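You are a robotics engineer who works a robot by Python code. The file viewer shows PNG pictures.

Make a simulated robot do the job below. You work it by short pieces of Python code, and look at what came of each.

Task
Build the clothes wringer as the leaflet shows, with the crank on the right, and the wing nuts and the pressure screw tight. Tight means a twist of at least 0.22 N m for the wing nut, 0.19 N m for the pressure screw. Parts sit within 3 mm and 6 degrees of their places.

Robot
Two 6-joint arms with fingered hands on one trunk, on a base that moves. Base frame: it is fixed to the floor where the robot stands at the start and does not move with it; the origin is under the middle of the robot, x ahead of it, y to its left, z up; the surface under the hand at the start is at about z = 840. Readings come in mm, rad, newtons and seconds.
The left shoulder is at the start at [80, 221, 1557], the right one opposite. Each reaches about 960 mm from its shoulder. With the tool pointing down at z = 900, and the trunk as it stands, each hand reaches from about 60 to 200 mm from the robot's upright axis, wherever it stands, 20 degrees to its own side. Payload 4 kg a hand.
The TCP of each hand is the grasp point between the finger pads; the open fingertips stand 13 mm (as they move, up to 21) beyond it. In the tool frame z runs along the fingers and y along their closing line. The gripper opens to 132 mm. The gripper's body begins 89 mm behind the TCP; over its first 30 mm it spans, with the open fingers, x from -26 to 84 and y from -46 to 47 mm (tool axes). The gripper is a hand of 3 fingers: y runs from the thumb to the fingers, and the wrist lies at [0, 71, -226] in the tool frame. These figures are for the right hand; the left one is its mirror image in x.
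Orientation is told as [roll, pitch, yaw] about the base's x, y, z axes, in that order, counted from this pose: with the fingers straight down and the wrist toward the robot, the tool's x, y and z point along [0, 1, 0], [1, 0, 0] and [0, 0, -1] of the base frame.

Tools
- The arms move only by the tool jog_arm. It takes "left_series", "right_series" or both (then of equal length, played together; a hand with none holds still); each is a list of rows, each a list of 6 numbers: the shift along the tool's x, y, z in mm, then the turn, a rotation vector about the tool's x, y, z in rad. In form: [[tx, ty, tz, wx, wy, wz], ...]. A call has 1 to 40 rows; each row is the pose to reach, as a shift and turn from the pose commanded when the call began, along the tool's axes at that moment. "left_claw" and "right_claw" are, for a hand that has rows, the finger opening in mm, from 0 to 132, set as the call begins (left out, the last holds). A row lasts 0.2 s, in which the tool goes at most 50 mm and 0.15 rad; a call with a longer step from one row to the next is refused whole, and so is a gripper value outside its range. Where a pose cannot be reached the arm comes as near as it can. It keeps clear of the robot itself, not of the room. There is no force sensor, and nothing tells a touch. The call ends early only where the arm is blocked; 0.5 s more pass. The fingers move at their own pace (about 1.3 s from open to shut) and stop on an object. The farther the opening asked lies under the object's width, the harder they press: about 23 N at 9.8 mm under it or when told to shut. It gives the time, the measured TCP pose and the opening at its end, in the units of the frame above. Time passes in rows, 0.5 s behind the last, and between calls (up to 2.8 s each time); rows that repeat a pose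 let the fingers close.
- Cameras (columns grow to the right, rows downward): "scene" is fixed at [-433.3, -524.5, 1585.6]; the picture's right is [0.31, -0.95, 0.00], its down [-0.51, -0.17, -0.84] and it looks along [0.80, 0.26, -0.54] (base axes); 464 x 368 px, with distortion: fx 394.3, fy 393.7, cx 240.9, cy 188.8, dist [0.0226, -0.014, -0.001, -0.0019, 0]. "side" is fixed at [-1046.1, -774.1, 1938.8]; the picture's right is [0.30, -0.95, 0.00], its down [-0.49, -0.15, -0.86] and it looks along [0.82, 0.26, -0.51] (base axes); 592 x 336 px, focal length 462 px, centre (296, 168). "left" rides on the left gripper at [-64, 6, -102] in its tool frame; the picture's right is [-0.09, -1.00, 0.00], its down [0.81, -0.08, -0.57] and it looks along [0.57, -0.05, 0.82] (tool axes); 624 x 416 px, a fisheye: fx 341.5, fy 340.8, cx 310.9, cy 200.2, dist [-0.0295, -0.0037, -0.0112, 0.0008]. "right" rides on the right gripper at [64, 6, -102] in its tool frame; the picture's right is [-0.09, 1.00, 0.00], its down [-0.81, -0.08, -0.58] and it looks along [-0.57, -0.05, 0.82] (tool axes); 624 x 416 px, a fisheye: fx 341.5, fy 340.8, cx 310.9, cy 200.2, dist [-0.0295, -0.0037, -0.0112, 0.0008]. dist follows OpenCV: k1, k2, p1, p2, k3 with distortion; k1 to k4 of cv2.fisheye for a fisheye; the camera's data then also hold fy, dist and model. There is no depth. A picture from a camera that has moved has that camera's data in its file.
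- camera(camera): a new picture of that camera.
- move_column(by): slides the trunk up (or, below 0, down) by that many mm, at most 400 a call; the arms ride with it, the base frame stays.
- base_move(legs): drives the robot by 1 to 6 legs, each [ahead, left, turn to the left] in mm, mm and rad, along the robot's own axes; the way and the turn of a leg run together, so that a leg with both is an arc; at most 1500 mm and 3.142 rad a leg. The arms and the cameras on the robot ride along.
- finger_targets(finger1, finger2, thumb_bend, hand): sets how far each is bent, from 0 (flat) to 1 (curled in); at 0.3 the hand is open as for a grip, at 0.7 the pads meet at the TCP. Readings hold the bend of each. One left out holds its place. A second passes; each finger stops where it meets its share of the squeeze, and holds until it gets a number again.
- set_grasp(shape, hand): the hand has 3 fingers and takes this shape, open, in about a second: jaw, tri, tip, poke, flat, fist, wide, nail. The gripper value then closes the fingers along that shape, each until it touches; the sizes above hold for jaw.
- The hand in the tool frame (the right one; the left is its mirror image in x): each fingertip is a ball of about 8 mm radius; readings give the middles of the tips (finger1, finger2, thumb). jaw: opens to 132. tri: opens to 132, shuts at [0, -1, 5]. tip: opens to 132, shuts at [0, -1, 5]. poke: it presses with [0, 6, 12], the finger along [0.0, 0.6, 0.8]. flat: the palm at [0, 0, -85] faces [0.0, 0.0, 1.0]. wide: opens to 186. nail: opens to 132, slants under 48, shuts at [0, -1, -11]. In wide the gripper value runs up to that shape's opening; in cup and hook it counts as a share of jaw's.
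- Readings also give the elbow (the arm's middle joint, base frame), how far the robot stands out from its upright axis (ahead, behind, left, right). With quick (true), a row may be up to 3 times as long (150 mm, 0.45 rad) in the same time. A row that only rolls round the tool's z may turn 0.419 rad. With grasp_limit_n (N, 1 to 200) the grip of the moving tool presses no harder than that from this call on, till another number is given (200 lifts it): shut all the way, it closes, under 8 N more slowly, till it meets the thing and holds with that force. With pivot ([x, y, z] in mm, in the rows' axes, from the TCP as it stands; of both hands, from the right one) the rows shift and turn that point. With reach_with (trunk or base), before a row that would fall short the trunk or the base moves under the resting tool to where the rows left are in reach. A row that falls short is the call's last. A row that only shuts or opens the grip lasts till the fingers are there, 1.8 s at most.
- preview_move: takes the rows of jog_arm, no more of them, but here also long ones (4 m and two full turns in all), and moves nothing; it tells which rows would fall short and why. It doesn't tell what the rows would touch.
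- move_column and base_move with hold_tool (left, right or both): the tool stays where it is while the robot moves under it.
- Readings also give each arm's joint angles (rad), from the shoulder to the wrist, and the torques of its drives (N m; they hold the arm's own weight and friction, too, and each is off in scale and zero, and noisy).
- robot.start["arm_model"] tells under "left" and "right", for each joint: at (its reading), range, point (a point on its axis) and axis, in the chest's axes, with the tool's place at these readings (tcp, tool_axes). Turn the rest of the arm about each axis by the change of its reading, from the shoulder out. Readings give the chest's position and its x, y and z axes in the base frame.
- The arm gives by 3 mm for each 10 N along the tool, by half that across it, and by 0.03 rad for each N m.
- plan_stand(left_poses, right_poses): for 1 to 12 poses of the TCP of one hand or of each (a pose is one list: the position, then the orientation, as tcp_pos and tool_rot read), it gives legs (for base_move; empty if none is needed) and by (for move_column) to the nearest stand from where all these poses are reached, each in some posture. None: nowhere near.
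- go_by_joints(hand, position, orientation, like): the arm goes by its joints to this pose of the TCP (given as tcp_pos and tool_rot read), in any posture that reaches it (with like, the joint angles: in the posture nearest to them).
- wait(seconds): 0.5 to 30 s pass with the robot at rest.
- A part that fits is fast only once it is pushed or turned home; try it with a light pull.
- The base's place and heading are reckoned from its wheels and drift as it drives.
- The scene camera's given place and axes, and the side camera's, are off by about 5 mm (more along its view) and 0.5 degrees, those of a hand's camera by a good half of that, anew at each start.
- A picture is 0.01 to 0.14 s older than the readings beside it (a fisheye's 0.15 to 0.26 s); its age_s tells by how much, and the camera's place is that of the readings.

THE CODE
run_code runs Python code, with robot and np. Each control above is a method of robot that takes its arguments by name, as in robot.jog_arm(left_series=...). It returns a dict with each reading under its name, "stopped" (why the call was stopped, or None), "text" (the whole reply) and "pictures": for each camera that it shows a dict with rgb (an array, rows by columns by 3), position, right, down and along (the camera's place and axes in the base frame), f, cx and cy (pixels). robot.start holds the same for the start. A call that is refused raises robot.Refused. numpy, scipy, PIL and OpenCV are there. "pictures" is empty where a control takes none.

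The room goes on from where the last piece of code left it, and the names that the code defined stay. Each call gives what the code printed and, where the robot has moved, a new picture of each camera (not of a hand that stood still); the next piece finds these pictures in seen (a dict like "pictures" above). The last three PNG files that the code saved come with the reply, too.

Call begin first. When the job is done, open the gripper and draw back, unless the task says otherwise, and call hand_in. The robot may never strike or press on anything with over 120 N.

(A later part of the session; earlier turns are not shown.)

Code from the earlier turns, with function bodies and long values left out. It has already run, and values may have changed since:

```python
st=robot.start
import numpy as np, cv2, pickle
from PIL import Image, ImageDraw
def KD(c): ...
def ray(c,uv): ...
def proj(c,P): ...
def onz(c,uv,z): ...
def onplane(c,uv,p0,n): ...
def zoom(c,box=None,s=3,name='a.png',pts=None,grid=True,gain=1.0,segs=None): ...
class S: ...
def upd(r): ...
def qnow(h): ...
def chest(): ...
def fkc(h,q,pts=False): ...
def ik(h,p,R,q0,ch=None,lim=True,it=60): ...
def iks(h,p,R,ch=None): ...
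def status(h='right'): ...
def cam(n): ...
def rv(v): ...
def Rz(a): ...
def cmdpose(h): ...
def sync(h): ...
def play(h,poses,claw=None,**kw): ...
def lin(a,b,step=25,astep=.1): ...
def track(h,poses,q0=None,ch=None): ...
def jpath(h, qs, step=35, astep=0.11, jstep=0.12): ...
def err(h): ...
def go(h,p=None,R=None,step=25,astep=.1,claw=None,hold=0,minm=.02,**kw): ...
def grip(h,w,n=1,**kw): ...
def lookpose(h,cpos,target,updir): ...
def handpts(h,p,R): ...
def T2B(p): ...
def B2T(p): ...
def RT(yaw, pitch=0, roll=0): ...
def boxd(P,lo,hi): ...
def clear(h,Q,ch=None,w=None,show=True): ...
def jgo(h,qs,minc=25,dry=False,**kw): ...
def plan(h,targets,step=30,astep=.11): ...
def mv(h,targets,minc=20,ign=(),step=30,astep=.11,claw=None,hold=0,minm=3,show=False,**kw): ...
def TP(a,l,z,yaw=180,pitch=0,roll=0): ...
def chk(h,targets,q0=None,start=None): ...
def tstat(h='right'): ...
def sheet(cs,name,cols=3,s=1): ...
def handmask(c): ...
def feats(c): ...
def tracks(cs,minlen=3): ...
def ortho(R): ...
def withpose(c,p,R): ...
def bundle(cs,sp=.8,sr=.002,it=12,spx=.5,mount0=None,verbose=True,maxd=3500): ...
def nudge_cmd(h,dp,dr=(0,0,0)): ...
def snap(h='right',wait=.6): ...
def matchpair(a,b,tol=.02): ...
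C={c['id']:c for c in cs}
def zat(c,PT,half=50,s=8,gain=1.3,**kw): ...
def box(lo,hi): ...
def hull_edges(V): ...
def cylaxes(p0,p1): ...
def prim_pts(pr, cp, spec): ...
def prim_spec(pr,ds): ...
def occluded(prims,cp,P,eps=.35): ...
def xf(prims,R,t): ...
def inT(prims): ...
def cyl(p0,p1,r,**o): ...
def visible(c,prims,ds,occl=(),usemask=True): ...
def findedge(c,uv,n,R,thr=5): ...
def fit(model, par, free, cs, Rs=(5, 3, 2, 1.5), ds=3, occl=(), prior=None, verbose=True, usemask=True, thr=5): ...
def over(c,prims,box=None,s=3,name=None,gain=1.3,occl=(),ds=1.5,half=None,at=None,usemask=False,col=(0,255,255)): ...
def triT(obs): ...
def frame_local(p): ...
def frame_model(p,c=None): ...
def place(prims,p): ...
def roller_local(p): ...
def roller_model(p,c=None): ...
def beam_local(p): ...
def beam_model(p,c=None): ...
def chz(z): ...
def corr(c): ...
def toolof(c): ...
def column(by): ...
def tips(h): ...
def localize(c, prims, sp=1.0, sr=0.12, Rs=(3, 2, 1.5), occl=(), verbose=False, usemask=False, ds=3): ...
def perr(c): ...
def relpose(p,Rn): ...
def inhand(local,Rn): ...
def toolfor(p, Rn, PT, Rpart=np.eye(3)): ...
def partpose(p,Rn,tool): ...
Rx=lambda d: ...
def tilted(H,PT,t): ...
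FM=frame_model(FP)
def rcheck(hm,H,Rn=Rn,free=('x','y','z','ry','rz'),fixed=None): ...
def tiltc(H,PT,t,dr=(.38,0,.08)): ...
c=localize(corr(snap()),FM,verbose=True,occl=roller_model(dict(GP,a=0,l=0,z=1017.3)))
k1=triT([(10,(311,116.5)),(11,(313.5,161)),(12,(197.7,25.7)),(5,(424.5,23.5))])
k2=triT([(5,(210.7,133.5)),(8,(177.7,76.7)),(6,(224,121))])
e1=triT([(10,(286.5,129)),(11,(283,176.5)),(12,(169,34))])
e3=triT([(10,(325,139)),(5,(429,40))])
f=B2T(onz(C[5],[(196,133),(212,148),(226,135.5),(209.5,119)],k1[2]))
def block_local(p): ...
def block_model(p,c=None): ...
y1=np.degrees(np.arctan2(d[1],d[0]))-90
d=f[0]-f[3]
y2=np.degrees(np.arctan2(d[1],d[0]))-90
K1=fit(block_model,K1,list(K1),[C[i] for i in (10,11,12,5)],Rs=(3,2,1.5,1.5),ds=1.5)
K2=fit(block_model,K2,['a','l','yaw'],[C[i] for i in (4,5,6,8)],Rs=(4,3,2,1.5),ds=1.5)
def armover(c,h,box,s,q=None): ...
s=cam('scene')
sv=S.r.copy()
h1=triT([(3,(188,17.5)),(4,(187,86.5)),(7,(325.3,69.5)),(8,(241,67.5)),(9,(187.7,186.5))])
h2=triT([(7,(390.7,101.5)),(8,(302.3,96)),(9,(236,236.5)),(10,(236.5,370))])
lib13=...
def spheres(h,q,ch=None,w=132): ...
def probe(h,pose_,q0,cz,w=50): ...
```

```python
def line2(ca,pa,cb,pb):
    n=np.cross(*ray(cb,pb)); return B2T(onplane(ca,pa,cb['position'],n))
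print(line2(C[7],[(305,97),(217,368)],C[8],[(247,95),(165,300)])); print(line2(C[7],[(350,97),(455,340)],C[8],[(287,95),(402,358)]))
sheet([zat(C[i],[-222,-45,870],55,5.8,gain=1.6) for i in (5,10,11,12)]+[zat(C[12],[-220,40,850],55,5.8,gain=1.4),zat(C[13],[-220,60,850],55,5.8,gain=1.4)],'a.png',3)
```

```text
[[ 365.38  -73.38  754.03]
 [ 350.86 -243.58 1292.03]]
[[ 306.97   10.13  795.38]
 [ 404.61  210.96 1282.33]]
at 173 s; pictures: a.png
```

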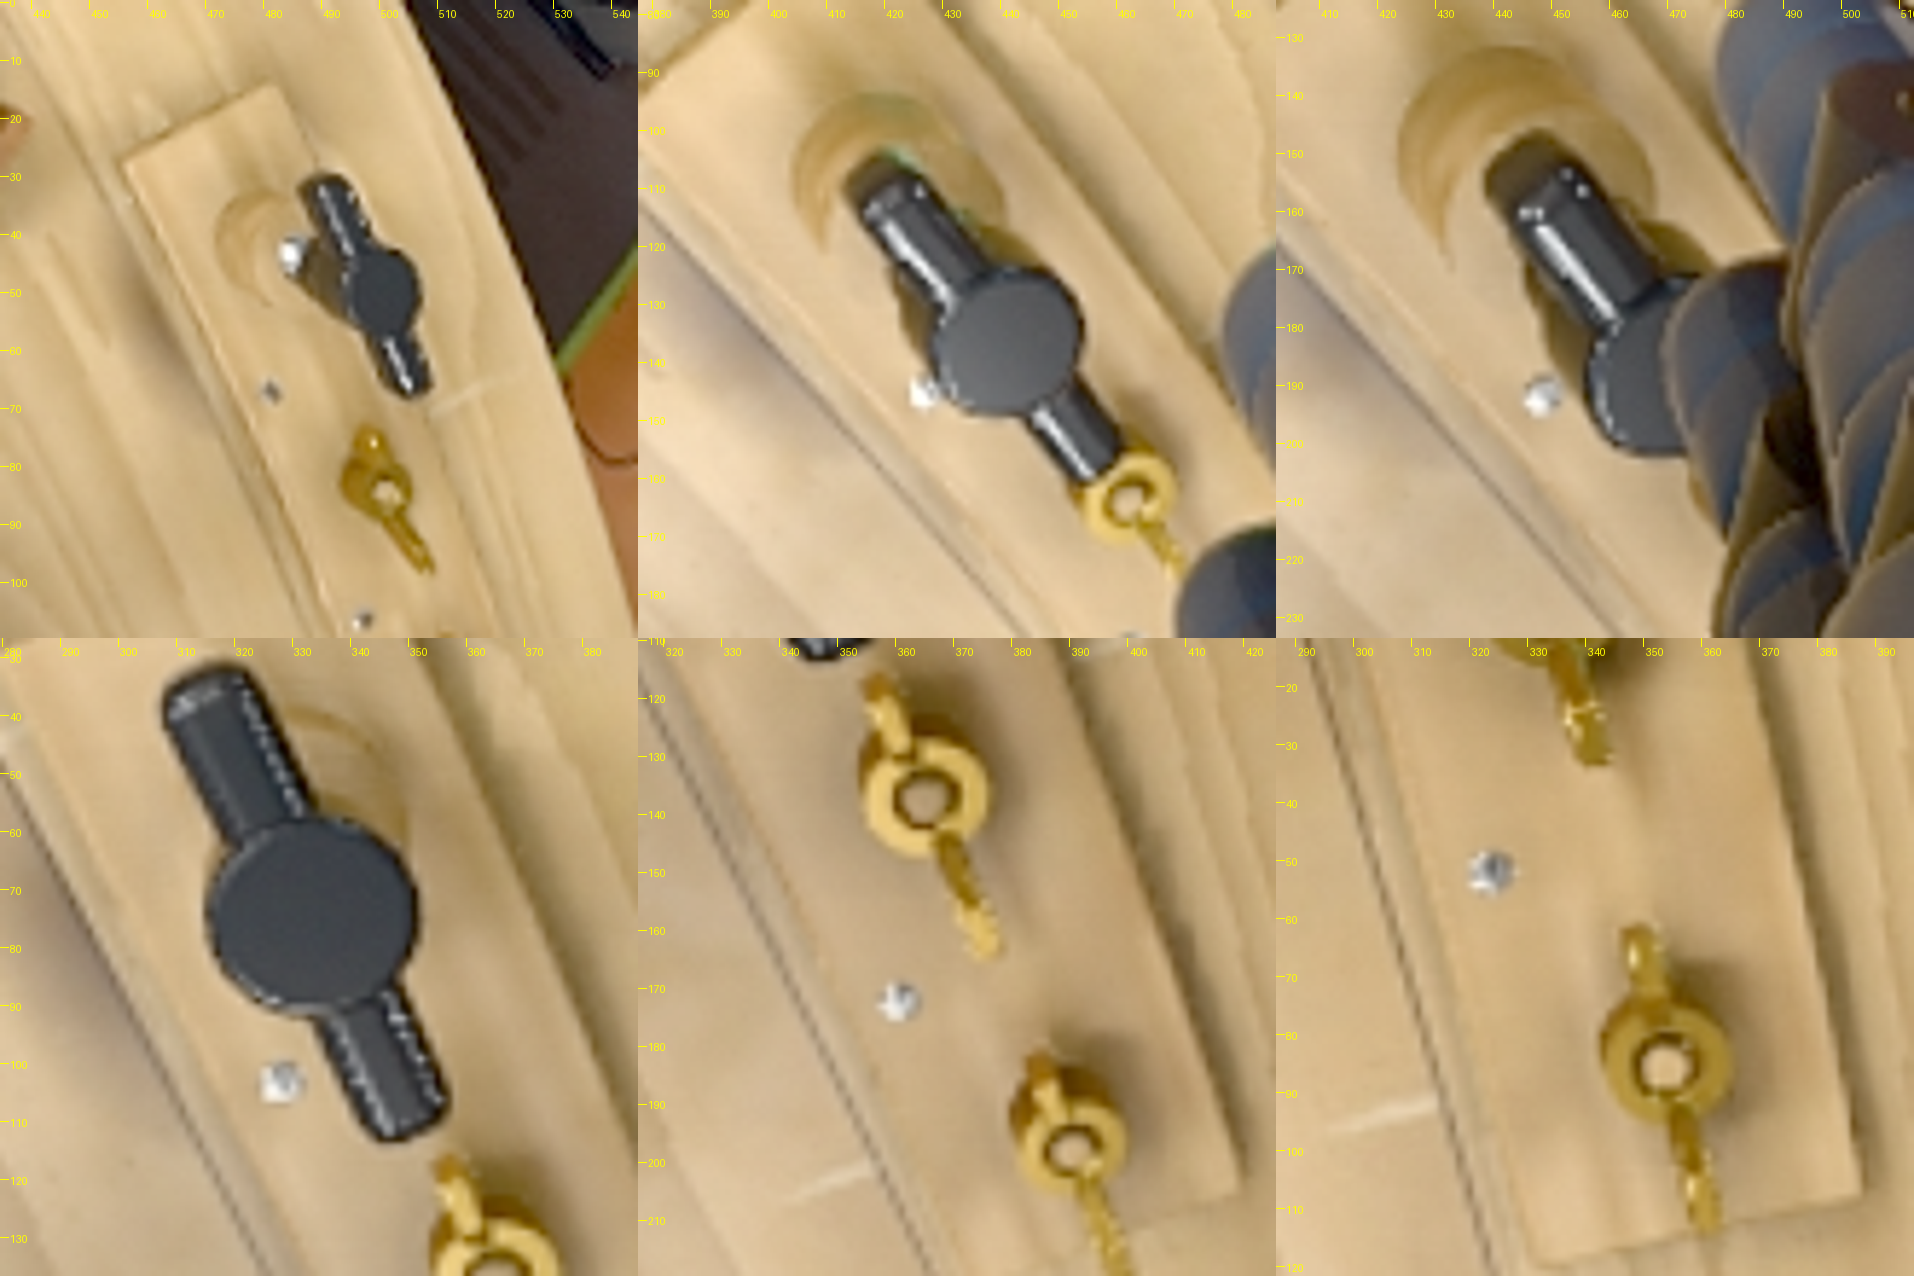

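```python
sc0=triT([(5,(500.3,49.7)),(10,(441.5,136.3)),(12,(333.7,74.7))]); n1=triT([(12,(365.3,137)),(10,(462,164)),(5,(500.3,84.5))]); n2=triT([(12,(390.5,197.3)),(13,(354,85.5)),(1,(377,10))])
print(B2T(onz(C[12],[(315,37),(349,110),(315.3,78),(351.7,72)],sc0[2]-3)))
S.obs['rack']=([290,-330,839],[900,220,1450]); del S.obs['small']
S.obs['screw']=([sc0[0]-12,sc0[1]-28,839],[sc0[0]+12,sc0[1]+28,sc0[2]]); S.obs['nuts']=([sc0[0]-12,-15,839],[sc0[0]+12,105,872])
for yaw,ro in ((118.25,-15),(118.25,0),(118.25,-8)):
    probe('right',TP(-157.2,-126.2,865.5,yaw,0,ro),[0,0,0,2,-.6,-1.6,-1.6],1585,w=44)
probe('right',TP(0,-145,1135,90,0,0),[0,0,0,2,-.6,-1.6,-1.6],1585);probe('right',TP(0,-145,1135,90,0,-8),[0,0,0,2,-.6,-1.6,-1.6],1585)
probe('right',TP(0,145,1135,270,0,-30),[0,0,0,2,.6,-1.6,1.6],1585);probe('right',TP(0,145,1060,270,0,-30),[0,0,0,2,.6,-1.6,1.6],1585)
```

```text
[-225.53  -59.63  905.93] [[0.2, 0.2], [-0.3, -0.0], [0.1, -0.3]]
[-224.95   11.15  855.02] [[-0.3, 0.2], [-0.3, -0.5], [0.3, 0.2]]
[-225.3    80.84  847.16] [[-0.1, -1.1], [0.1, 3.2], [-0.2, -1.2]]
[[-225.15  -84.34  902.93]
 [-224.54  -33.98  902.93]
 [-214.51  -61.4   902.93]
 [-235.66  -55.92  902.93]]
[-157.2 -126.2  865.5] 1585 [ 0.36 -0.35  0.    1.62 -0.71 -0.86 -1.56]  {'table': 9, 'screw': -5}
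[-157.2 -126.2  865.5] 1585 [ 0.27 -0.23  0.    1.55 -0.72 -1.16 -1.68]  {'table': 12, 'screw': 2}
[-157.2 -126.2  865.5] 1585 [ 0.31 -0.3   0.    1.6  -0.71 -1.01 -1.62]  {'table': 10, 'screw': -1}
[  -0. -145. 1135.] 1585 [ 0.35  0.29  0.    1.76 -0.77 -1.97 -1.85]  {'postR': 14, 'lim': 4}
[  -0. -145. 1135.] 1585 [ 0.34  0.21  0.    1.86 -0.75 -1.88 -1.77]  {'postR': 14, 'lim': 12}
[  -0.  145. 1135.] 1585 [ 0.11  0.66  0.    1.07  0.86 -1.86  2.27]  {'postL': 14, 'lim': 14}
[  -0.  145. 1060.] 1585 [ 0.11  0.68  0.    0.82  0.82 -1.7   2.09]  {'postL': 3, 'rollers': -1, 'lim': 30}
at 173 s; pictures: none, as the robot has not moved
```

```python
def crank_local(p):
    # origin: middle of the hub's open end (on the table); z along the hub; arm along +y
    pr=[cyl([0,0,0],[0,0,p['hh']],p['hr'],rims=(0,1)),('poly',box([-p['aw'],p['hr']-2,p['a0']],[p['aw'],p['L']-8,p['a1']]),{'edges':[(0,2),(1,3),(4,6),(5,7)]}),
        cyl([0,p['L'],p['a0']],[0,p['L'],p['a1']+1],p['er']),cyl([0,p['L'],p['a1']+1],[0,p['L'],p['top']],p['gr'],rims=(1,),nofit=p.get('nh',False))]
    return pr
def crank_model(p,c=None): return inT(place(crank_local(p),p))
d=h2-h1
CP=dict(a=h1[0],l=h1[1],z=839.3,yaw=np.degrees(np.arctan2(d[1],d[0]))-90,hh=21.5,hr=13,aw=7,a0=0,a1=9,L=90,er=10.5,top=87,gr=10)
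cv=[C[i] for i in (3,4,7,8,9,10)]
CP=fit(crank_model,CP,[k for k in CP if k not in('z',)],cv,Rs=(3,2,1.5,1.5),ds=2,occl=FM)
sheet([over(C[i],crank_model(CP),s=5.8,at=T2B([145,-20,870]),half=55,gain=1.6) for i in (3,4,7,8,9,10)],'a.png',3)
for cz in (1500,1470):
    for yaw,pi,ro in ((183,0,12),(183,-8,12),(183,-8,18),(189,-10,18)):
        probe('right',TP(156,-63.6,858,yaw,pi,ro),[0,.5,0,.8,-.3,-1,-2.6],cz,w=40)
```

```text
n 1917 med 0.26 a=155.04(0.09) l=-63.41(0.06) yaw=4.36(0.09) hh=23.30(0.16) hr=12.86(0.05) aw=7.02(0.06) a0=-0.88(0.13) a1=8.12(0.11) L=90.08(0.08) er=11.54(0.09) top=79.79(0.17) gr=11.13(0.04)
[156.  -63.6 858. ] 1500 [ 0.26  0.56  0.    0.74 -0.37 -0.65 -2.9 ]  {'table': 2, 'crank': -9, 'rollers': 9, 'lim': 10}
[156.  -63.6 858. ] 1500 [ 0.26  0.74  0.    0.43 -0.35 -0.66 -2.92]  {'table': 2, 'crank': -9, 'rollers': 31, 'lim': 8}
[156.  -63.6 858. ] 1500 [ 0.23  0.84  0.    0.23 -0.57 -0.6  -2.75]  {'table': 2, 'crank': -9, 'rollers': 33, 'lim': 19}
[156.  -63.6 858. ] 1500 [ 0.23  0.82  0.    0.26 -0.46 -0.59 -2.94]  {'table': 1, 'crank': -8, 'rollers': 33, 'lim': 5}
[156.  -63.6 858. ] 1470 [ 0.26  0.52  0.    0.91 -0.32 -0.76 -2.96]  {'table': 2, 'crank': -9, 'rollers': 2, 'lim': 3}
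[156.  -63.6 858. ] 1470 [ 0.26  0.65  0.    0.7  -0.29 -0.82 -3.  ]  {'table': 2, 'crank': -9, 'rollers': 17, 'lim': 0}
[156.  -63.6 858. ] 1470 [ 0.23  0.67  0.    0.64 -0.43 -0.82 -2.93]  {'table': 2, 'crank': -9, 'rollers': 14, 'lim': 7}
[156.  -63.6 858. ] 1470 [ 0.23  0.67  0.    0.65 -0.35 -0.81 -3.  ] NO {'table': 0, 'crank': -9, 'rollers': 15, 'lim': 0}
at 173 s; pictures: a.png
```

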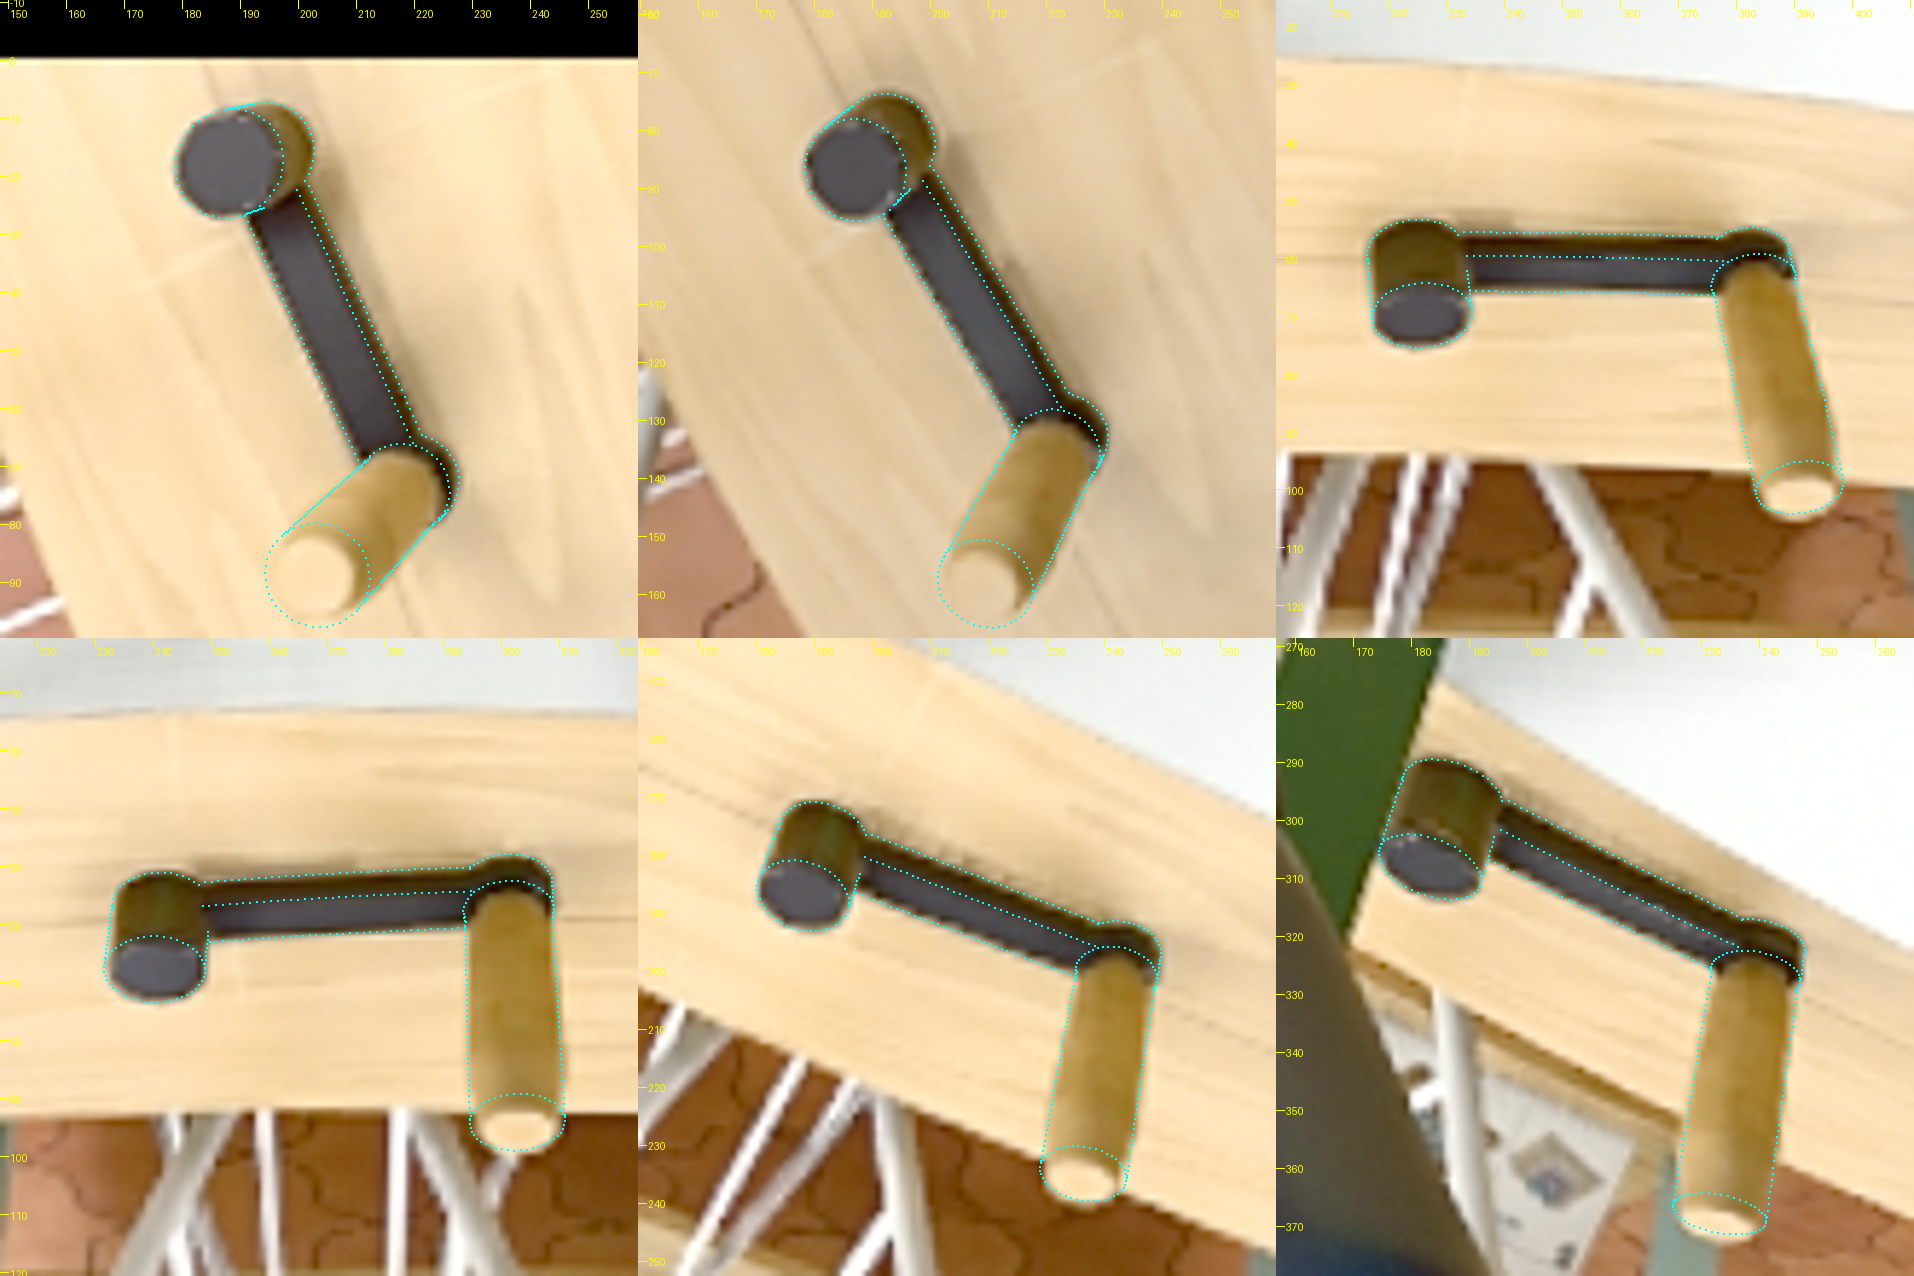

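```python
def graspT(center,yaw,pi,ro,yoff=0):
    R=RT(yaw,pi,ro); return T2B(center)-R[:,2]*4.3-R[:,1]*yoff,R
def back(ps,d): return (ps[0]-ps[1][:,2]*d,ps[1])
def upz(ps,d): return (ps[0]+[0,0,d],ps[1])
gp=graspT([CP['a'],CP['l'],854.3],174,-7,10,1.9)
print(B2T(gp[0]+np.array([[12,17.5,4.7],[-12,17.5,4.7],[0,-17.5,3.5]])@gp[1].T))
mv('right',TP(100,-30,1150,160,-5,10),claw=46); column(-80); tstat()
S.obs['crank']=([135,12,839],[162,40,927])
tg=[TP(150,-55,970,168,-7,10),upz(gp,45),gp]; chk('right',tg)
for t in tg[1:]: probe('right',t,[0,.5,0,.8,-.3,-1,-2.6],chest()[0][2],w=46)
```

```text
[[138.61 -73.64 857.88]
 [140.57 -50.08 853.74]
 [174.3  -65.3  852.72]]
chest [-78.6, -167.4, 1499.7]
right t=178 T [ 100.36  -31.82 1068.  ] err [ 0.36 -1.82 -2.  ] [-0.08  0.2  -0.12] w 46.3 q [ 0.18  0.5   0.    1.5  -0.44 -1.54 -2.72] tau [ 2.16 19.09  2.38  9.74 -0.05  0.58 -0.09]
[150. -55. 970.] [ 0.25  0.6   0.    1.04 -0.36 -1.16 -2.78] lim 21 rollers 36
[157.51 -62.92 903.27] [ 0.27  0.65  0.    0.76 -0.34 -0.9  -2.83] lim 17 table 47
[157.51 -62.92 858.27] [ 0.27  0.78  0.    0.38 -0.44 -0.66 -2.69] lim 22 table 2
[157.51 -62.92 903.27] 1499.7 [ 0.27  0.65  0.    0.76 -0.34 -0.9  -2.83]  {'lim': 17}
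[157.51 -62.92 858.27] 1499.7 [ 0.27  0.78  0.    0.38 -0.44 -0.66 -2.69]  {'table': 2, 'crank': 29, 'rollers': 35, 'lim': 31}
at 178 s; pictures: scene, right, left, side
```

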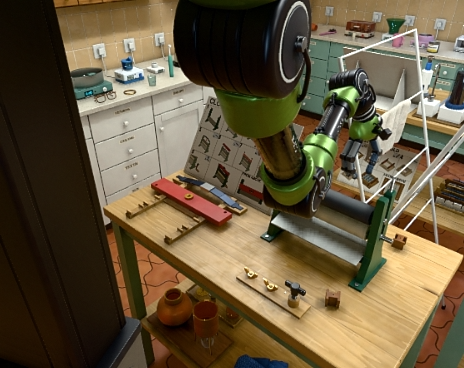

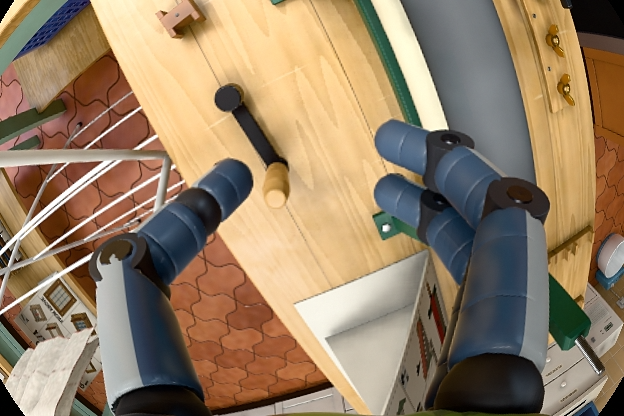

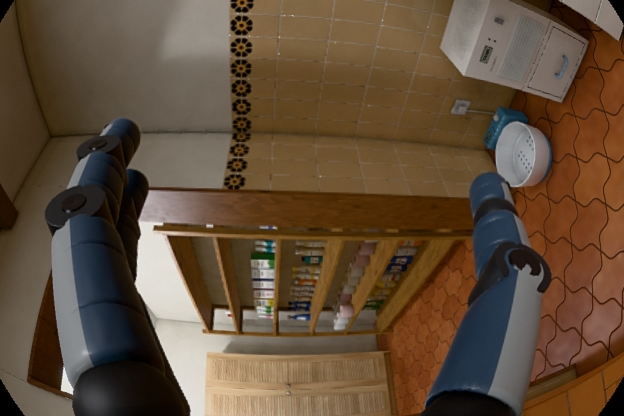

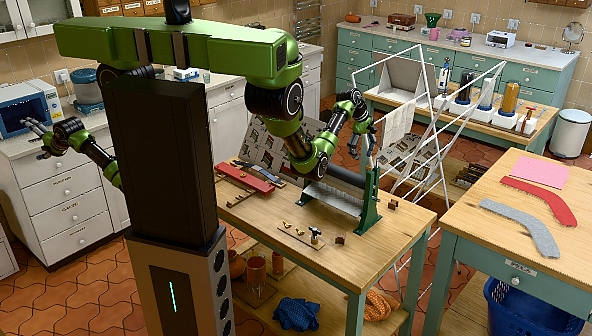

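```python
mv('right',[TP(150,-55,970,168,-7,10),upz(gp,40)],step=15,minc=15)
c=corr(snap()); e,w=perr(c); tstat(); print(S.r['chest position'])
CP2=fit(crank_model,CP,['a','l','yaw'],[c],Rs=(5,3,2,1.5),ds=2)
over(c,crank_model(CP2),(200,60,440,330),4,name='a.png',gain=1.6)
```

```text
tool T [156.12 -64.16 896.92] minus cmd [-1.39 -1.24 -1.35] [ 0.31 -0.    0.12]
right t=182 T [157.23 -62.79 898.1 ] err [-0.28  0.14 -0.17] [0.32 0.01 0.15] w 45.8 q [ 0.27  0.63  0.    0.78 -0.33 -0.89 -2.84] tau [ 2.04 21.35  2.44  9.86  0.2   0.54 -0.21]
[-78.5, -167.7, 1499.7]
n 303 med 0.43 a=154.43(0.04) l=-64.51(0.05) yaw=4.70(0.04)
at 182 s; pictures: scene, right, side, a.png
```

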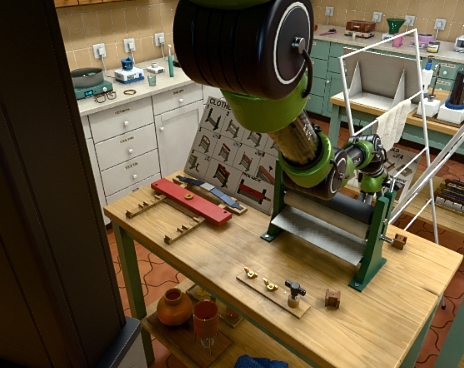

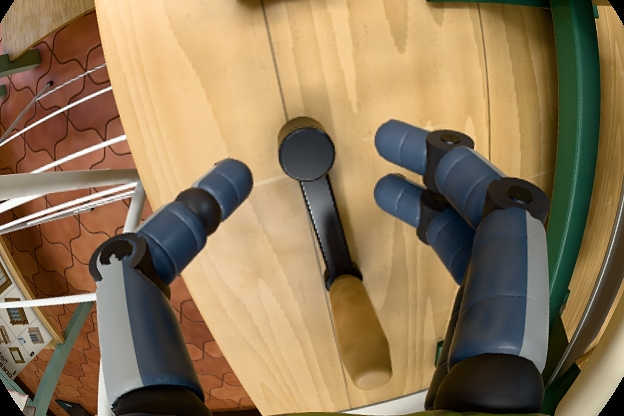

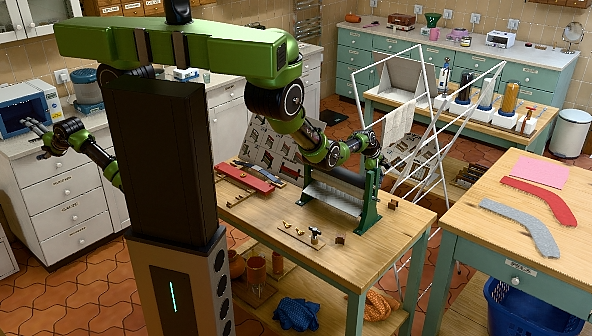

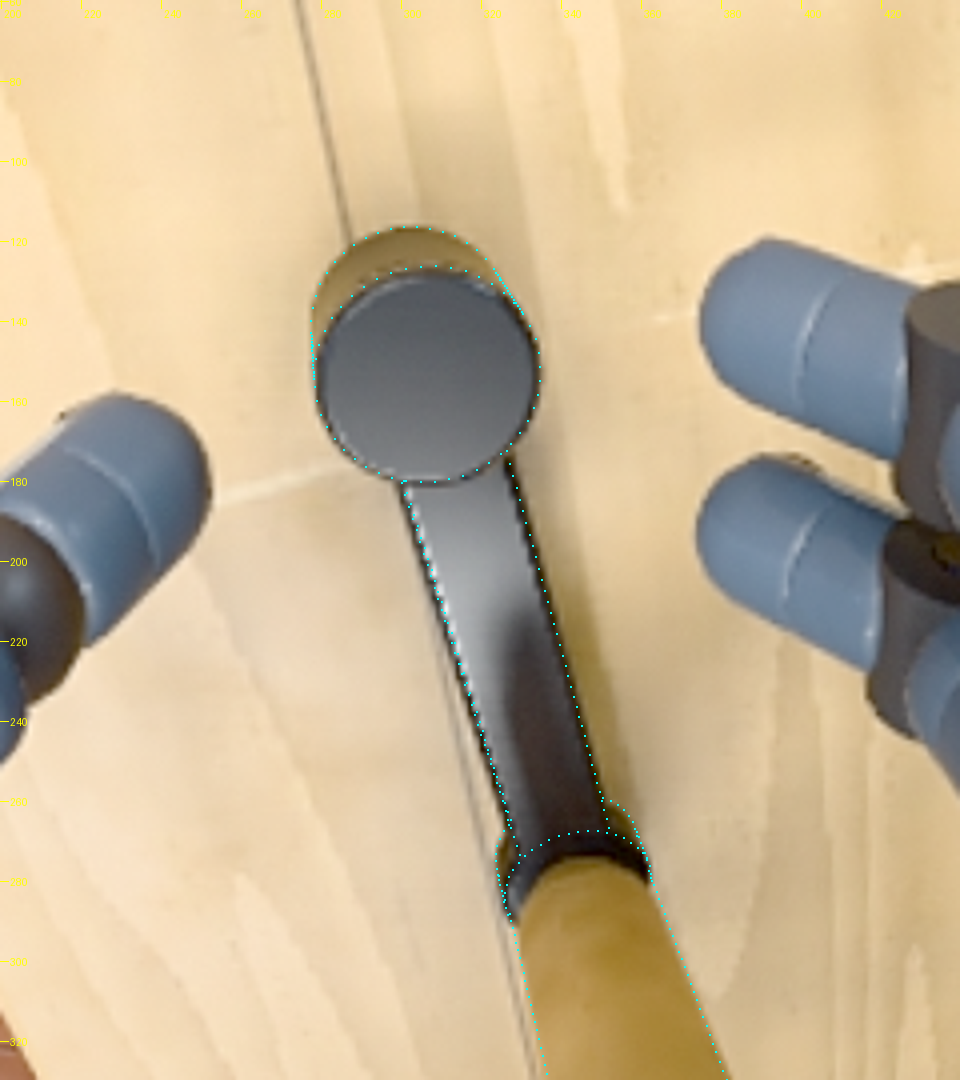

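```python
gp=graspT([155.6,-63.3,854.0],174,-7,10,1.9)
mv('right',gp,step=6,minc=15,ign=('table',)); tstat(); print(S.r['chest position'])
grip('right',5,2); print(S.r['right_fingertips'])
c0=corr(snap())
Rc=gp[1].T@Rz(S.TH+4.7); tc=gp[1].T@(T2B([155.6,-63.3,839.3])-gp[0])
cm=inhand(crank_local(CP),Rc); Hc=dict(x=tc[0],y=tc[1],z=tc[2],rx=0,ry=0,rz=0)
Hc=fit(cm,Hc,list(Hc),[c0],Rs=(6,4,2,1.5),ds=2,prior=dict(x=1,y=1,z=.5,rx=1,ry=1,rz=3))
mv('right',upz(gp,25),step=5,minc=15,ign=('table',)); c=corr(snap()); tstat(); print(S.r['right_fingertips'])
Hc2=fit(cm,Hc,list(Hc),[c],Rs=(10,6,4,2,1.5),ds=2,prior=dict(x=1,y=1,z=1,rx=3,ry=5,rz=3))
sheet([over(c0,cm(Hc,c0),(180,60,460,416),3,gain=1.6),over(c,cm(Hc2,c),(180,60,460,416),3,gain=1.6)],'a.png',2)
```

```text
right t=184 T [154.83 -62.29 859.1 ] err [-3.23  0.51  1.13] [ 0.31 -0.1   0.15] w 45.6 q [ 0.27  0.71  0.    0.51 -0.4  -0.72 -2.74] tau [ 1.02 21.3   2.29  8.04  0.35  0.65  0.06]
[-79.1, -167.5, 1499.7]
width 22.1 bend [0.65, 0.65, 0.64]
[[12.0, 17.3, 3.9], [-12.4, 17.8, 3.9], [0.2, -15.5, 2.0]]
n 246 med 0.41 x=-2.10(0.15) y=1.70(0.04) z=18.03(0.22) rx=-0.56(0.10) ry=-0.27(0.15) rz=2.06(0.05)
right t=188 T [157.17 -62.92 881.9 ] err [-0.89 -0.11 -1.07] [ 0.25 -0.09  0.22] w 21.0 q [ 0.27  0.65  0.    0.7  -0.35 -0.84 -2.81] tau [ 1.9  22.95  2.24  9.92  0.14  0.71 -0.05]
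[[12.1, 15.9, 4.9], [-12.3, 16.4, 4.9], [0.0, -15.3, 2.6]]
n 229 med 0.4 x=-1.43(0.20) y=1.68(0.04) z=15.72(0.25) rx=0.25(0.10) ry=5.02(0.15) rz=2.35(0.05)
at 188 s; pictures: scene, right, side, a.png
```

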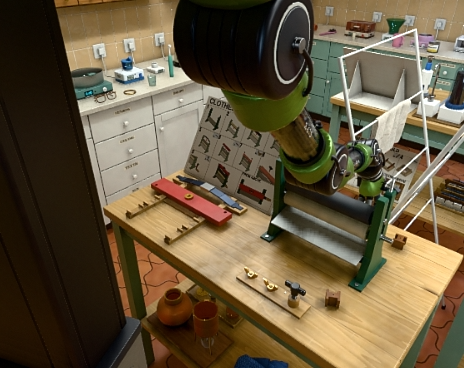

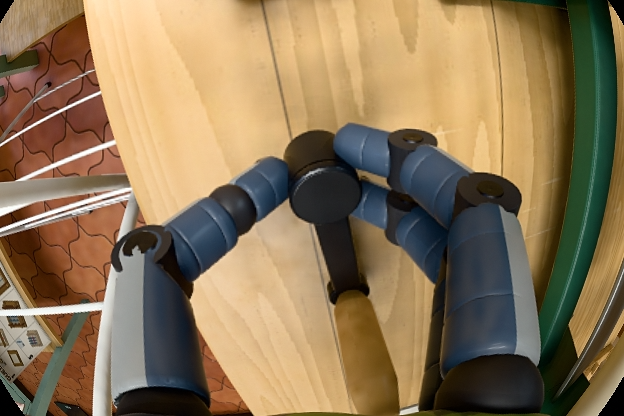

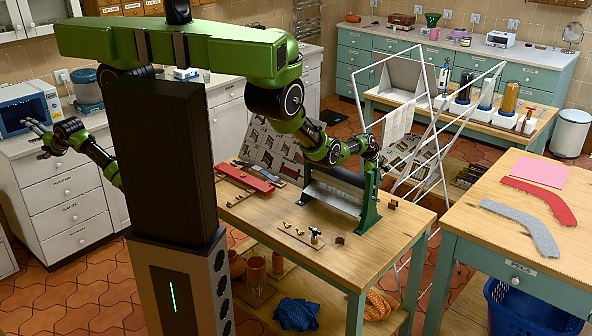

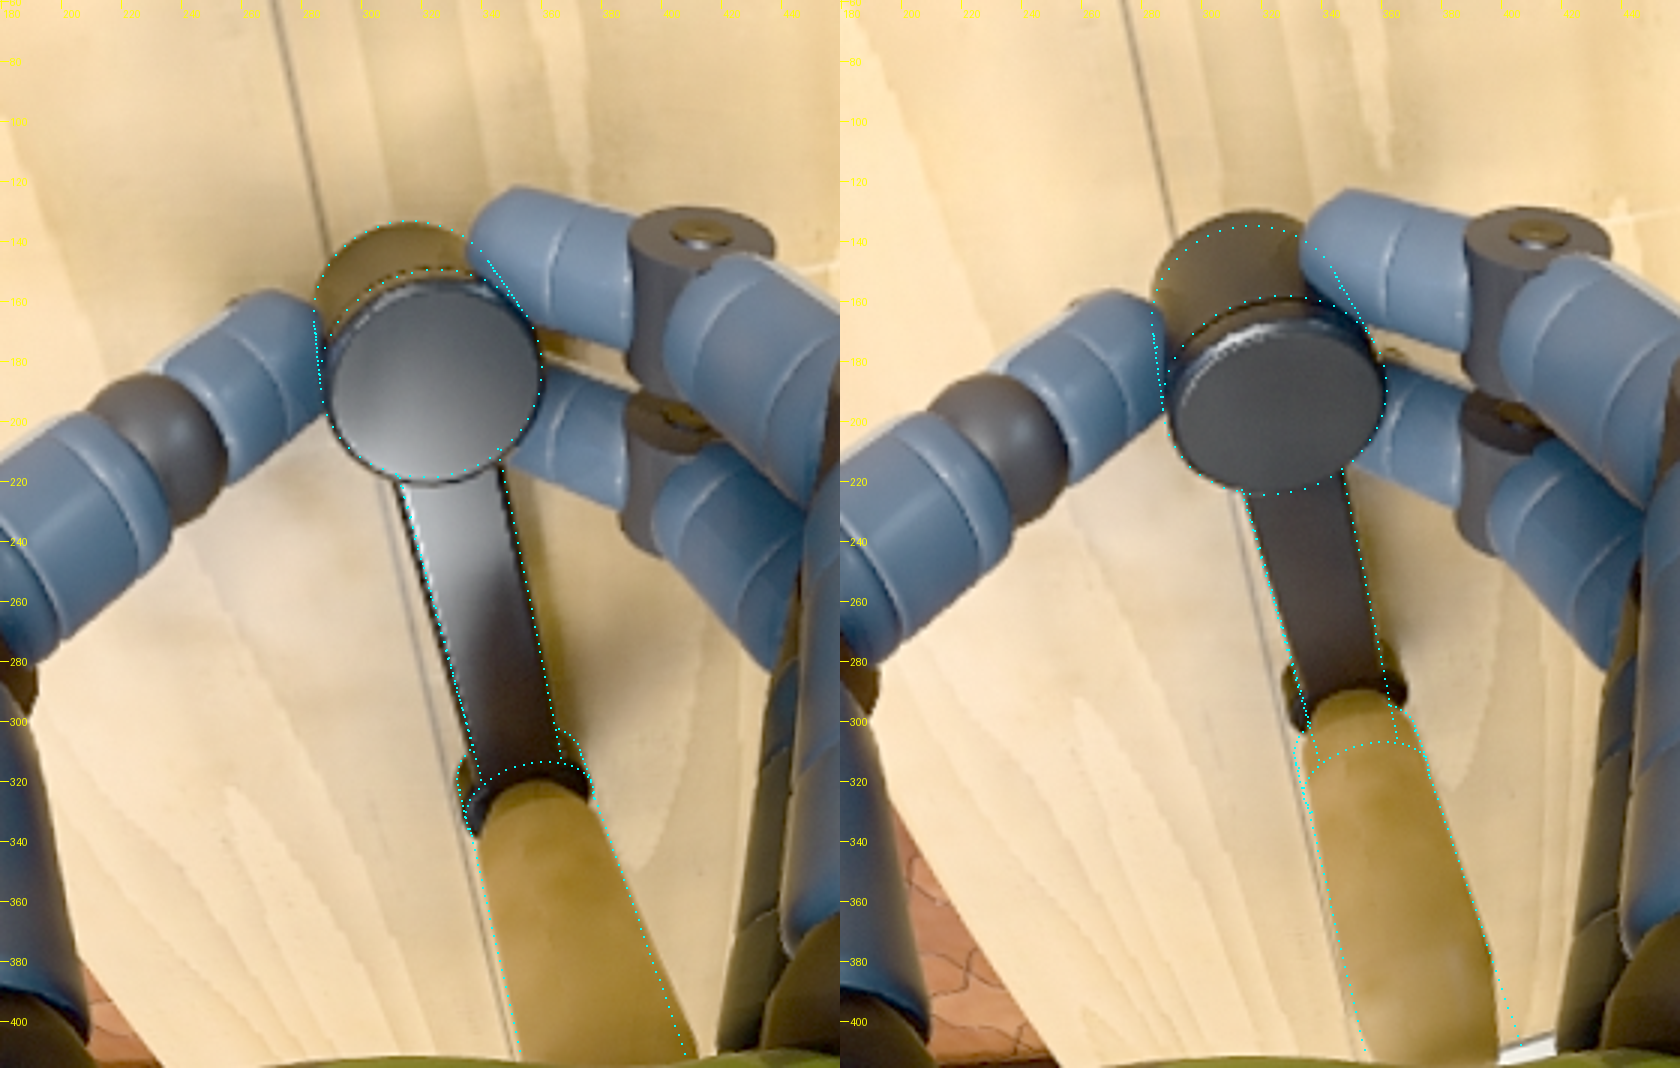

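```python
CP['hh']=24.5
perr(c0); perr(c)
for r0 in (10,15):
    H=fit(cm,dict(Hc,ry=r0,x=1),list(Hc),[c],Rs=(8,6,4,2,1.5),ds=2,prior=dict(x=1,y=1,z=1,rx=3,ry=5,rz=3))
    P,Rp=partpose(H,Rc,toolof(c)); print(P,P+Rp@[0,90,0])
Hc2=H
sheet([over(c,cm(Hc2,c),(180,60,460,416),3,gain=1.6)],'a.png',1)
```

```text
tool T [156.45 -62.78 857.29] minus cmd [-1.62  0.02 -0.68] [0.39 0.06 0.23]
tool T [155.18 -62.52 882.65] minus cmd [-2.89  0.29 -0.32] [0.09 0.06 0.16]
n 254 med 0.46 x=2.08(0.15) y=1.47(0.05) z=13.97(0.22) rx=1.26(0.10) ry=11.35(0.12) rz=3.27(0.05)
[151.64 -66.63 869.53] [146.57  21.36 851.32]
n 231 med 0.51 x=2.05(0.15) y=1.82(0.05) z=14.95(0.22) rx=0.65(0.09) ry=15.52(0.11) rz=3.60(0.04)
[151.15 -66.73 868.61] [145.77  19.75 844.25]
at 188 s; pictures: a.png
```

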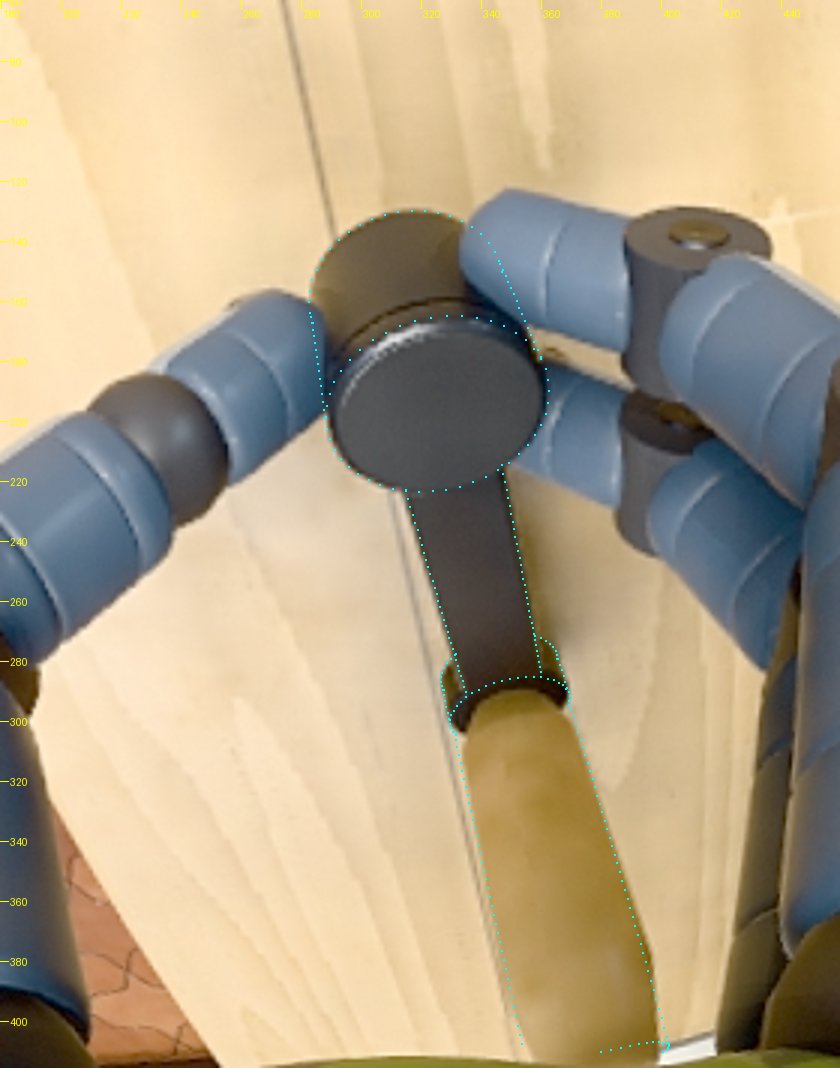

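```python
mv('right',upz(gp,2.5),step=4,minc=15,ign=('table',)); c=corr(snap()); perr(c); tstat()
H=fit(cm,dict(Hc,ry=2),list(Hc),[c],Rs=(8,6,4,2,1.5),ds=2,prior=dict(x=1,y=1,z=1,rx=3,ry=5,rz=3)); P,Rp=partpose(H,Rc,toolof(c)); print(P,P+Rp@[0,90,0])
grip('right',44,2)
mv('right',[upz(gp,30),TP(152,-30,945,174,0,0)],step=10,minc=12,ign=('table','crank'))
upd(robot.set_grasp(shape='nail',hand='right')); print(S.r['right_fingertips'],S.r['right_width'])
grip('right',26,2); print(S.r['right_fingertips']); c=corr(snap()); tstat()
CP2=fit(crank_model,CP2,['a','l','yaw'],[c],Rs=(8,5,3,2,1.5),ds=2); perr(c)
over(c,crank_model(CP2),s=2.5,name='a.png',gain=1.5)
```

```text
tool T [155.44 -64.13 857.69] minus cmd [-2.63 -1.32 -2.78] [ 0.52 -0.    0.2 ]
right t=190 T [155.54 -64.17 858.6 ] err [-2.53 -1.36 -1.87] [0.39 0.18 0.2 ] w 20.3 q [ 0.28  0.71  0.    0.52 -0.38 -0.72 -2.75] tau [ 1.66 22.35  2.41  9.13  0.15  0.68 -0.03]
n 250 med 0.36 x=-1.82(0.15) y=1.82(0.05) z=17.33(0.22) rx=-0.16(0.10) ry=1.98(0.15) rz=2.65(0.05)
[151.41 -64.79 840.65] [147.44  25.08 837.84]
width 44.6 bend [0.57, 0.57, 0.57]
[[11.8, 72.9, 6.7], [-11.9, 73.2, 6.2], [-0.2, -74.2, 4.5]] 132.2
width 25.2 bend [0.68, 0.68, 0.48]
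[[12.2, 21.1, -11.5], [-12.6, 20.9, -10.6], [0.2, -21.4, -12.8]]
right t=198 T [150.45 -29.98 945.3 ] err [-1.55  0.02  0.3 ] [0.16 0.39 0.02] w 26.3 q [ 0.27  0.46  0.    1.19 -0.18 -0.98 -2.85] tau [ 1.88 19.2   2.46  9.95  0.22  0.89 -0.09]
n 307 med 0.48 a=152.57(0.05) l=-64.57(0.06) yaw=2.58(0.05)
tool T [149.77 -31.69 944.97] minus cmd [-2.23 -1.69 -0.03] [ 0.09  0.36 -0.08]
at 198 s; pictures: scene, right, side, a.png
```

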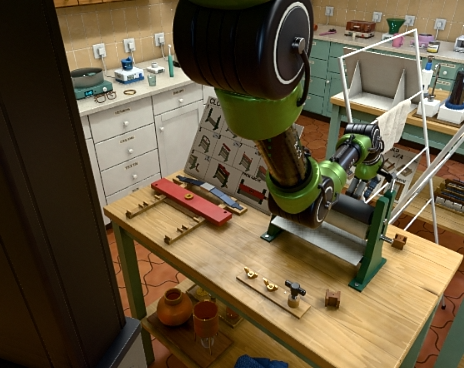

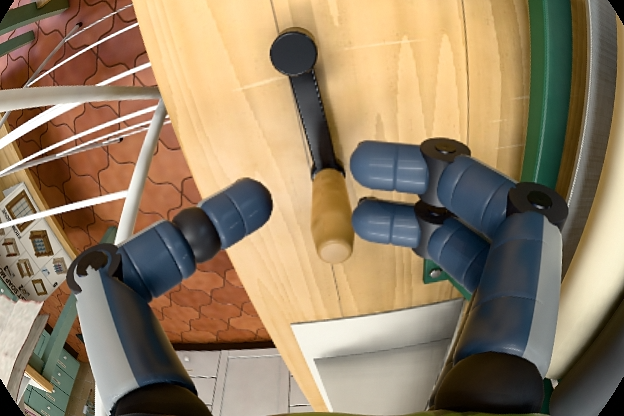

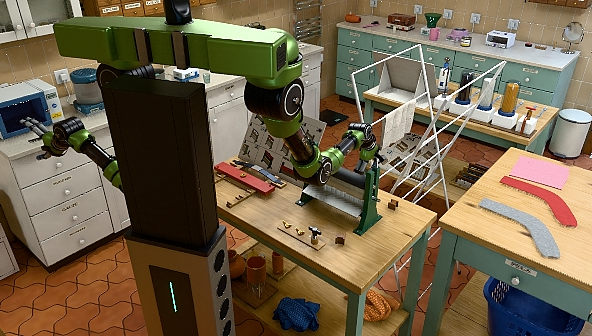

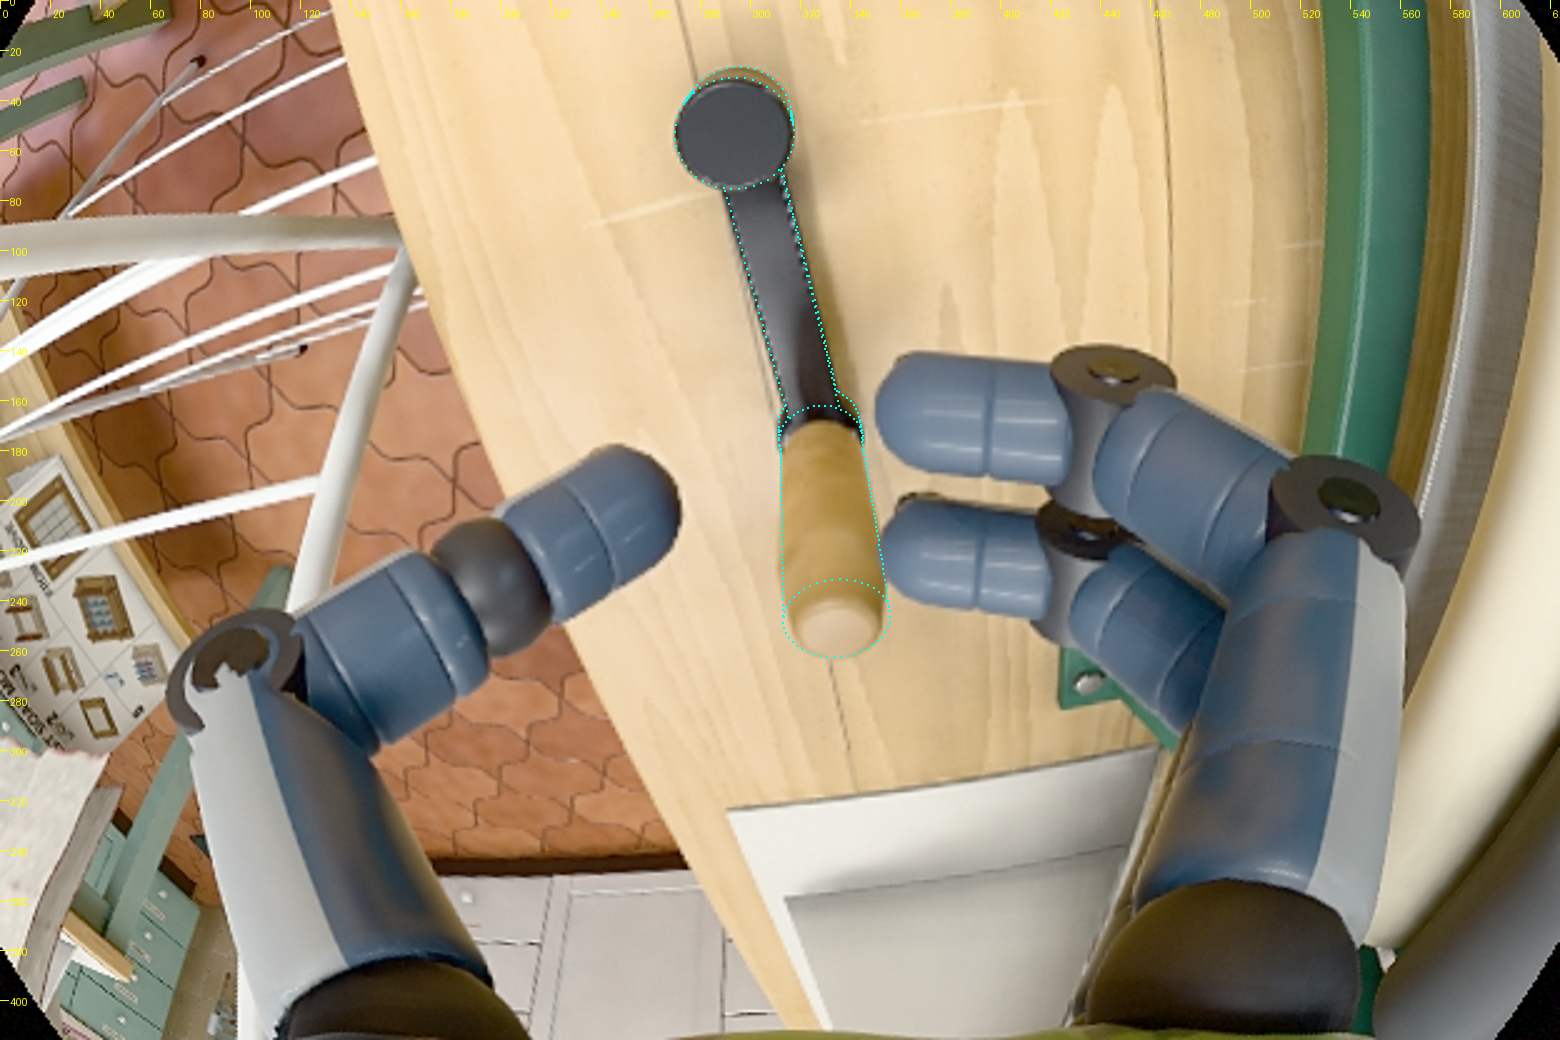

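```python
nudge_cmd('right',[-1.8,-1.2,-.5],[.25,.15,0])
mv('right',TP(150,-10,975,174,0,0),ign=('crank',))
upd(robot.set_grasp(shape='jaw',hand='right')); grip('right',44,2)
hp=np.array([CP2['a'],CP2['l'],0])+Rz(CP2['yaw'])@[0,90,0]+[.4,.4,0]; print(hp)
gp=graspT([hp[0],hp[1],893],172,-4,0,2.2)
chk('right',[upz(gp,50),gp])
mv('right',upz(gp,50),ign=('crank',),minc=15); c=corr(snap()); perr(c)
CP2=fit(crank_model,CP2,['a','l','yaw'],[c],Rs=(5,3,2,1.5),ds=2); over(c,crank_model(CP2),s=2,name='a.png',gain=1.5)
```

```text
width 42.9 bend [0.57, 0.57, 0.57]
[148.92  25.74   0.  ]
[151.39  25.39 947.14] [ 0.17  0.57  0.    1.03 -0.25 -1.02 -2.7 ] lim 24 crank 11
[151.39  25.39 897.14] [ 0.17  0.6   0.    0.83 -0.29 -0.86 -2.64] lim 32 crank 2
tool T [150.23  25.25 948.34] minus cmd [-1.16 -0.14  1.2 ] [-0.19  0.12  0.17]
n 207 med 0.44 a=150.15(0.12) l=-66.78(0.10) yaw=2.10(0.09)
at 204 s; pictures: scene, right, side, a.png
```

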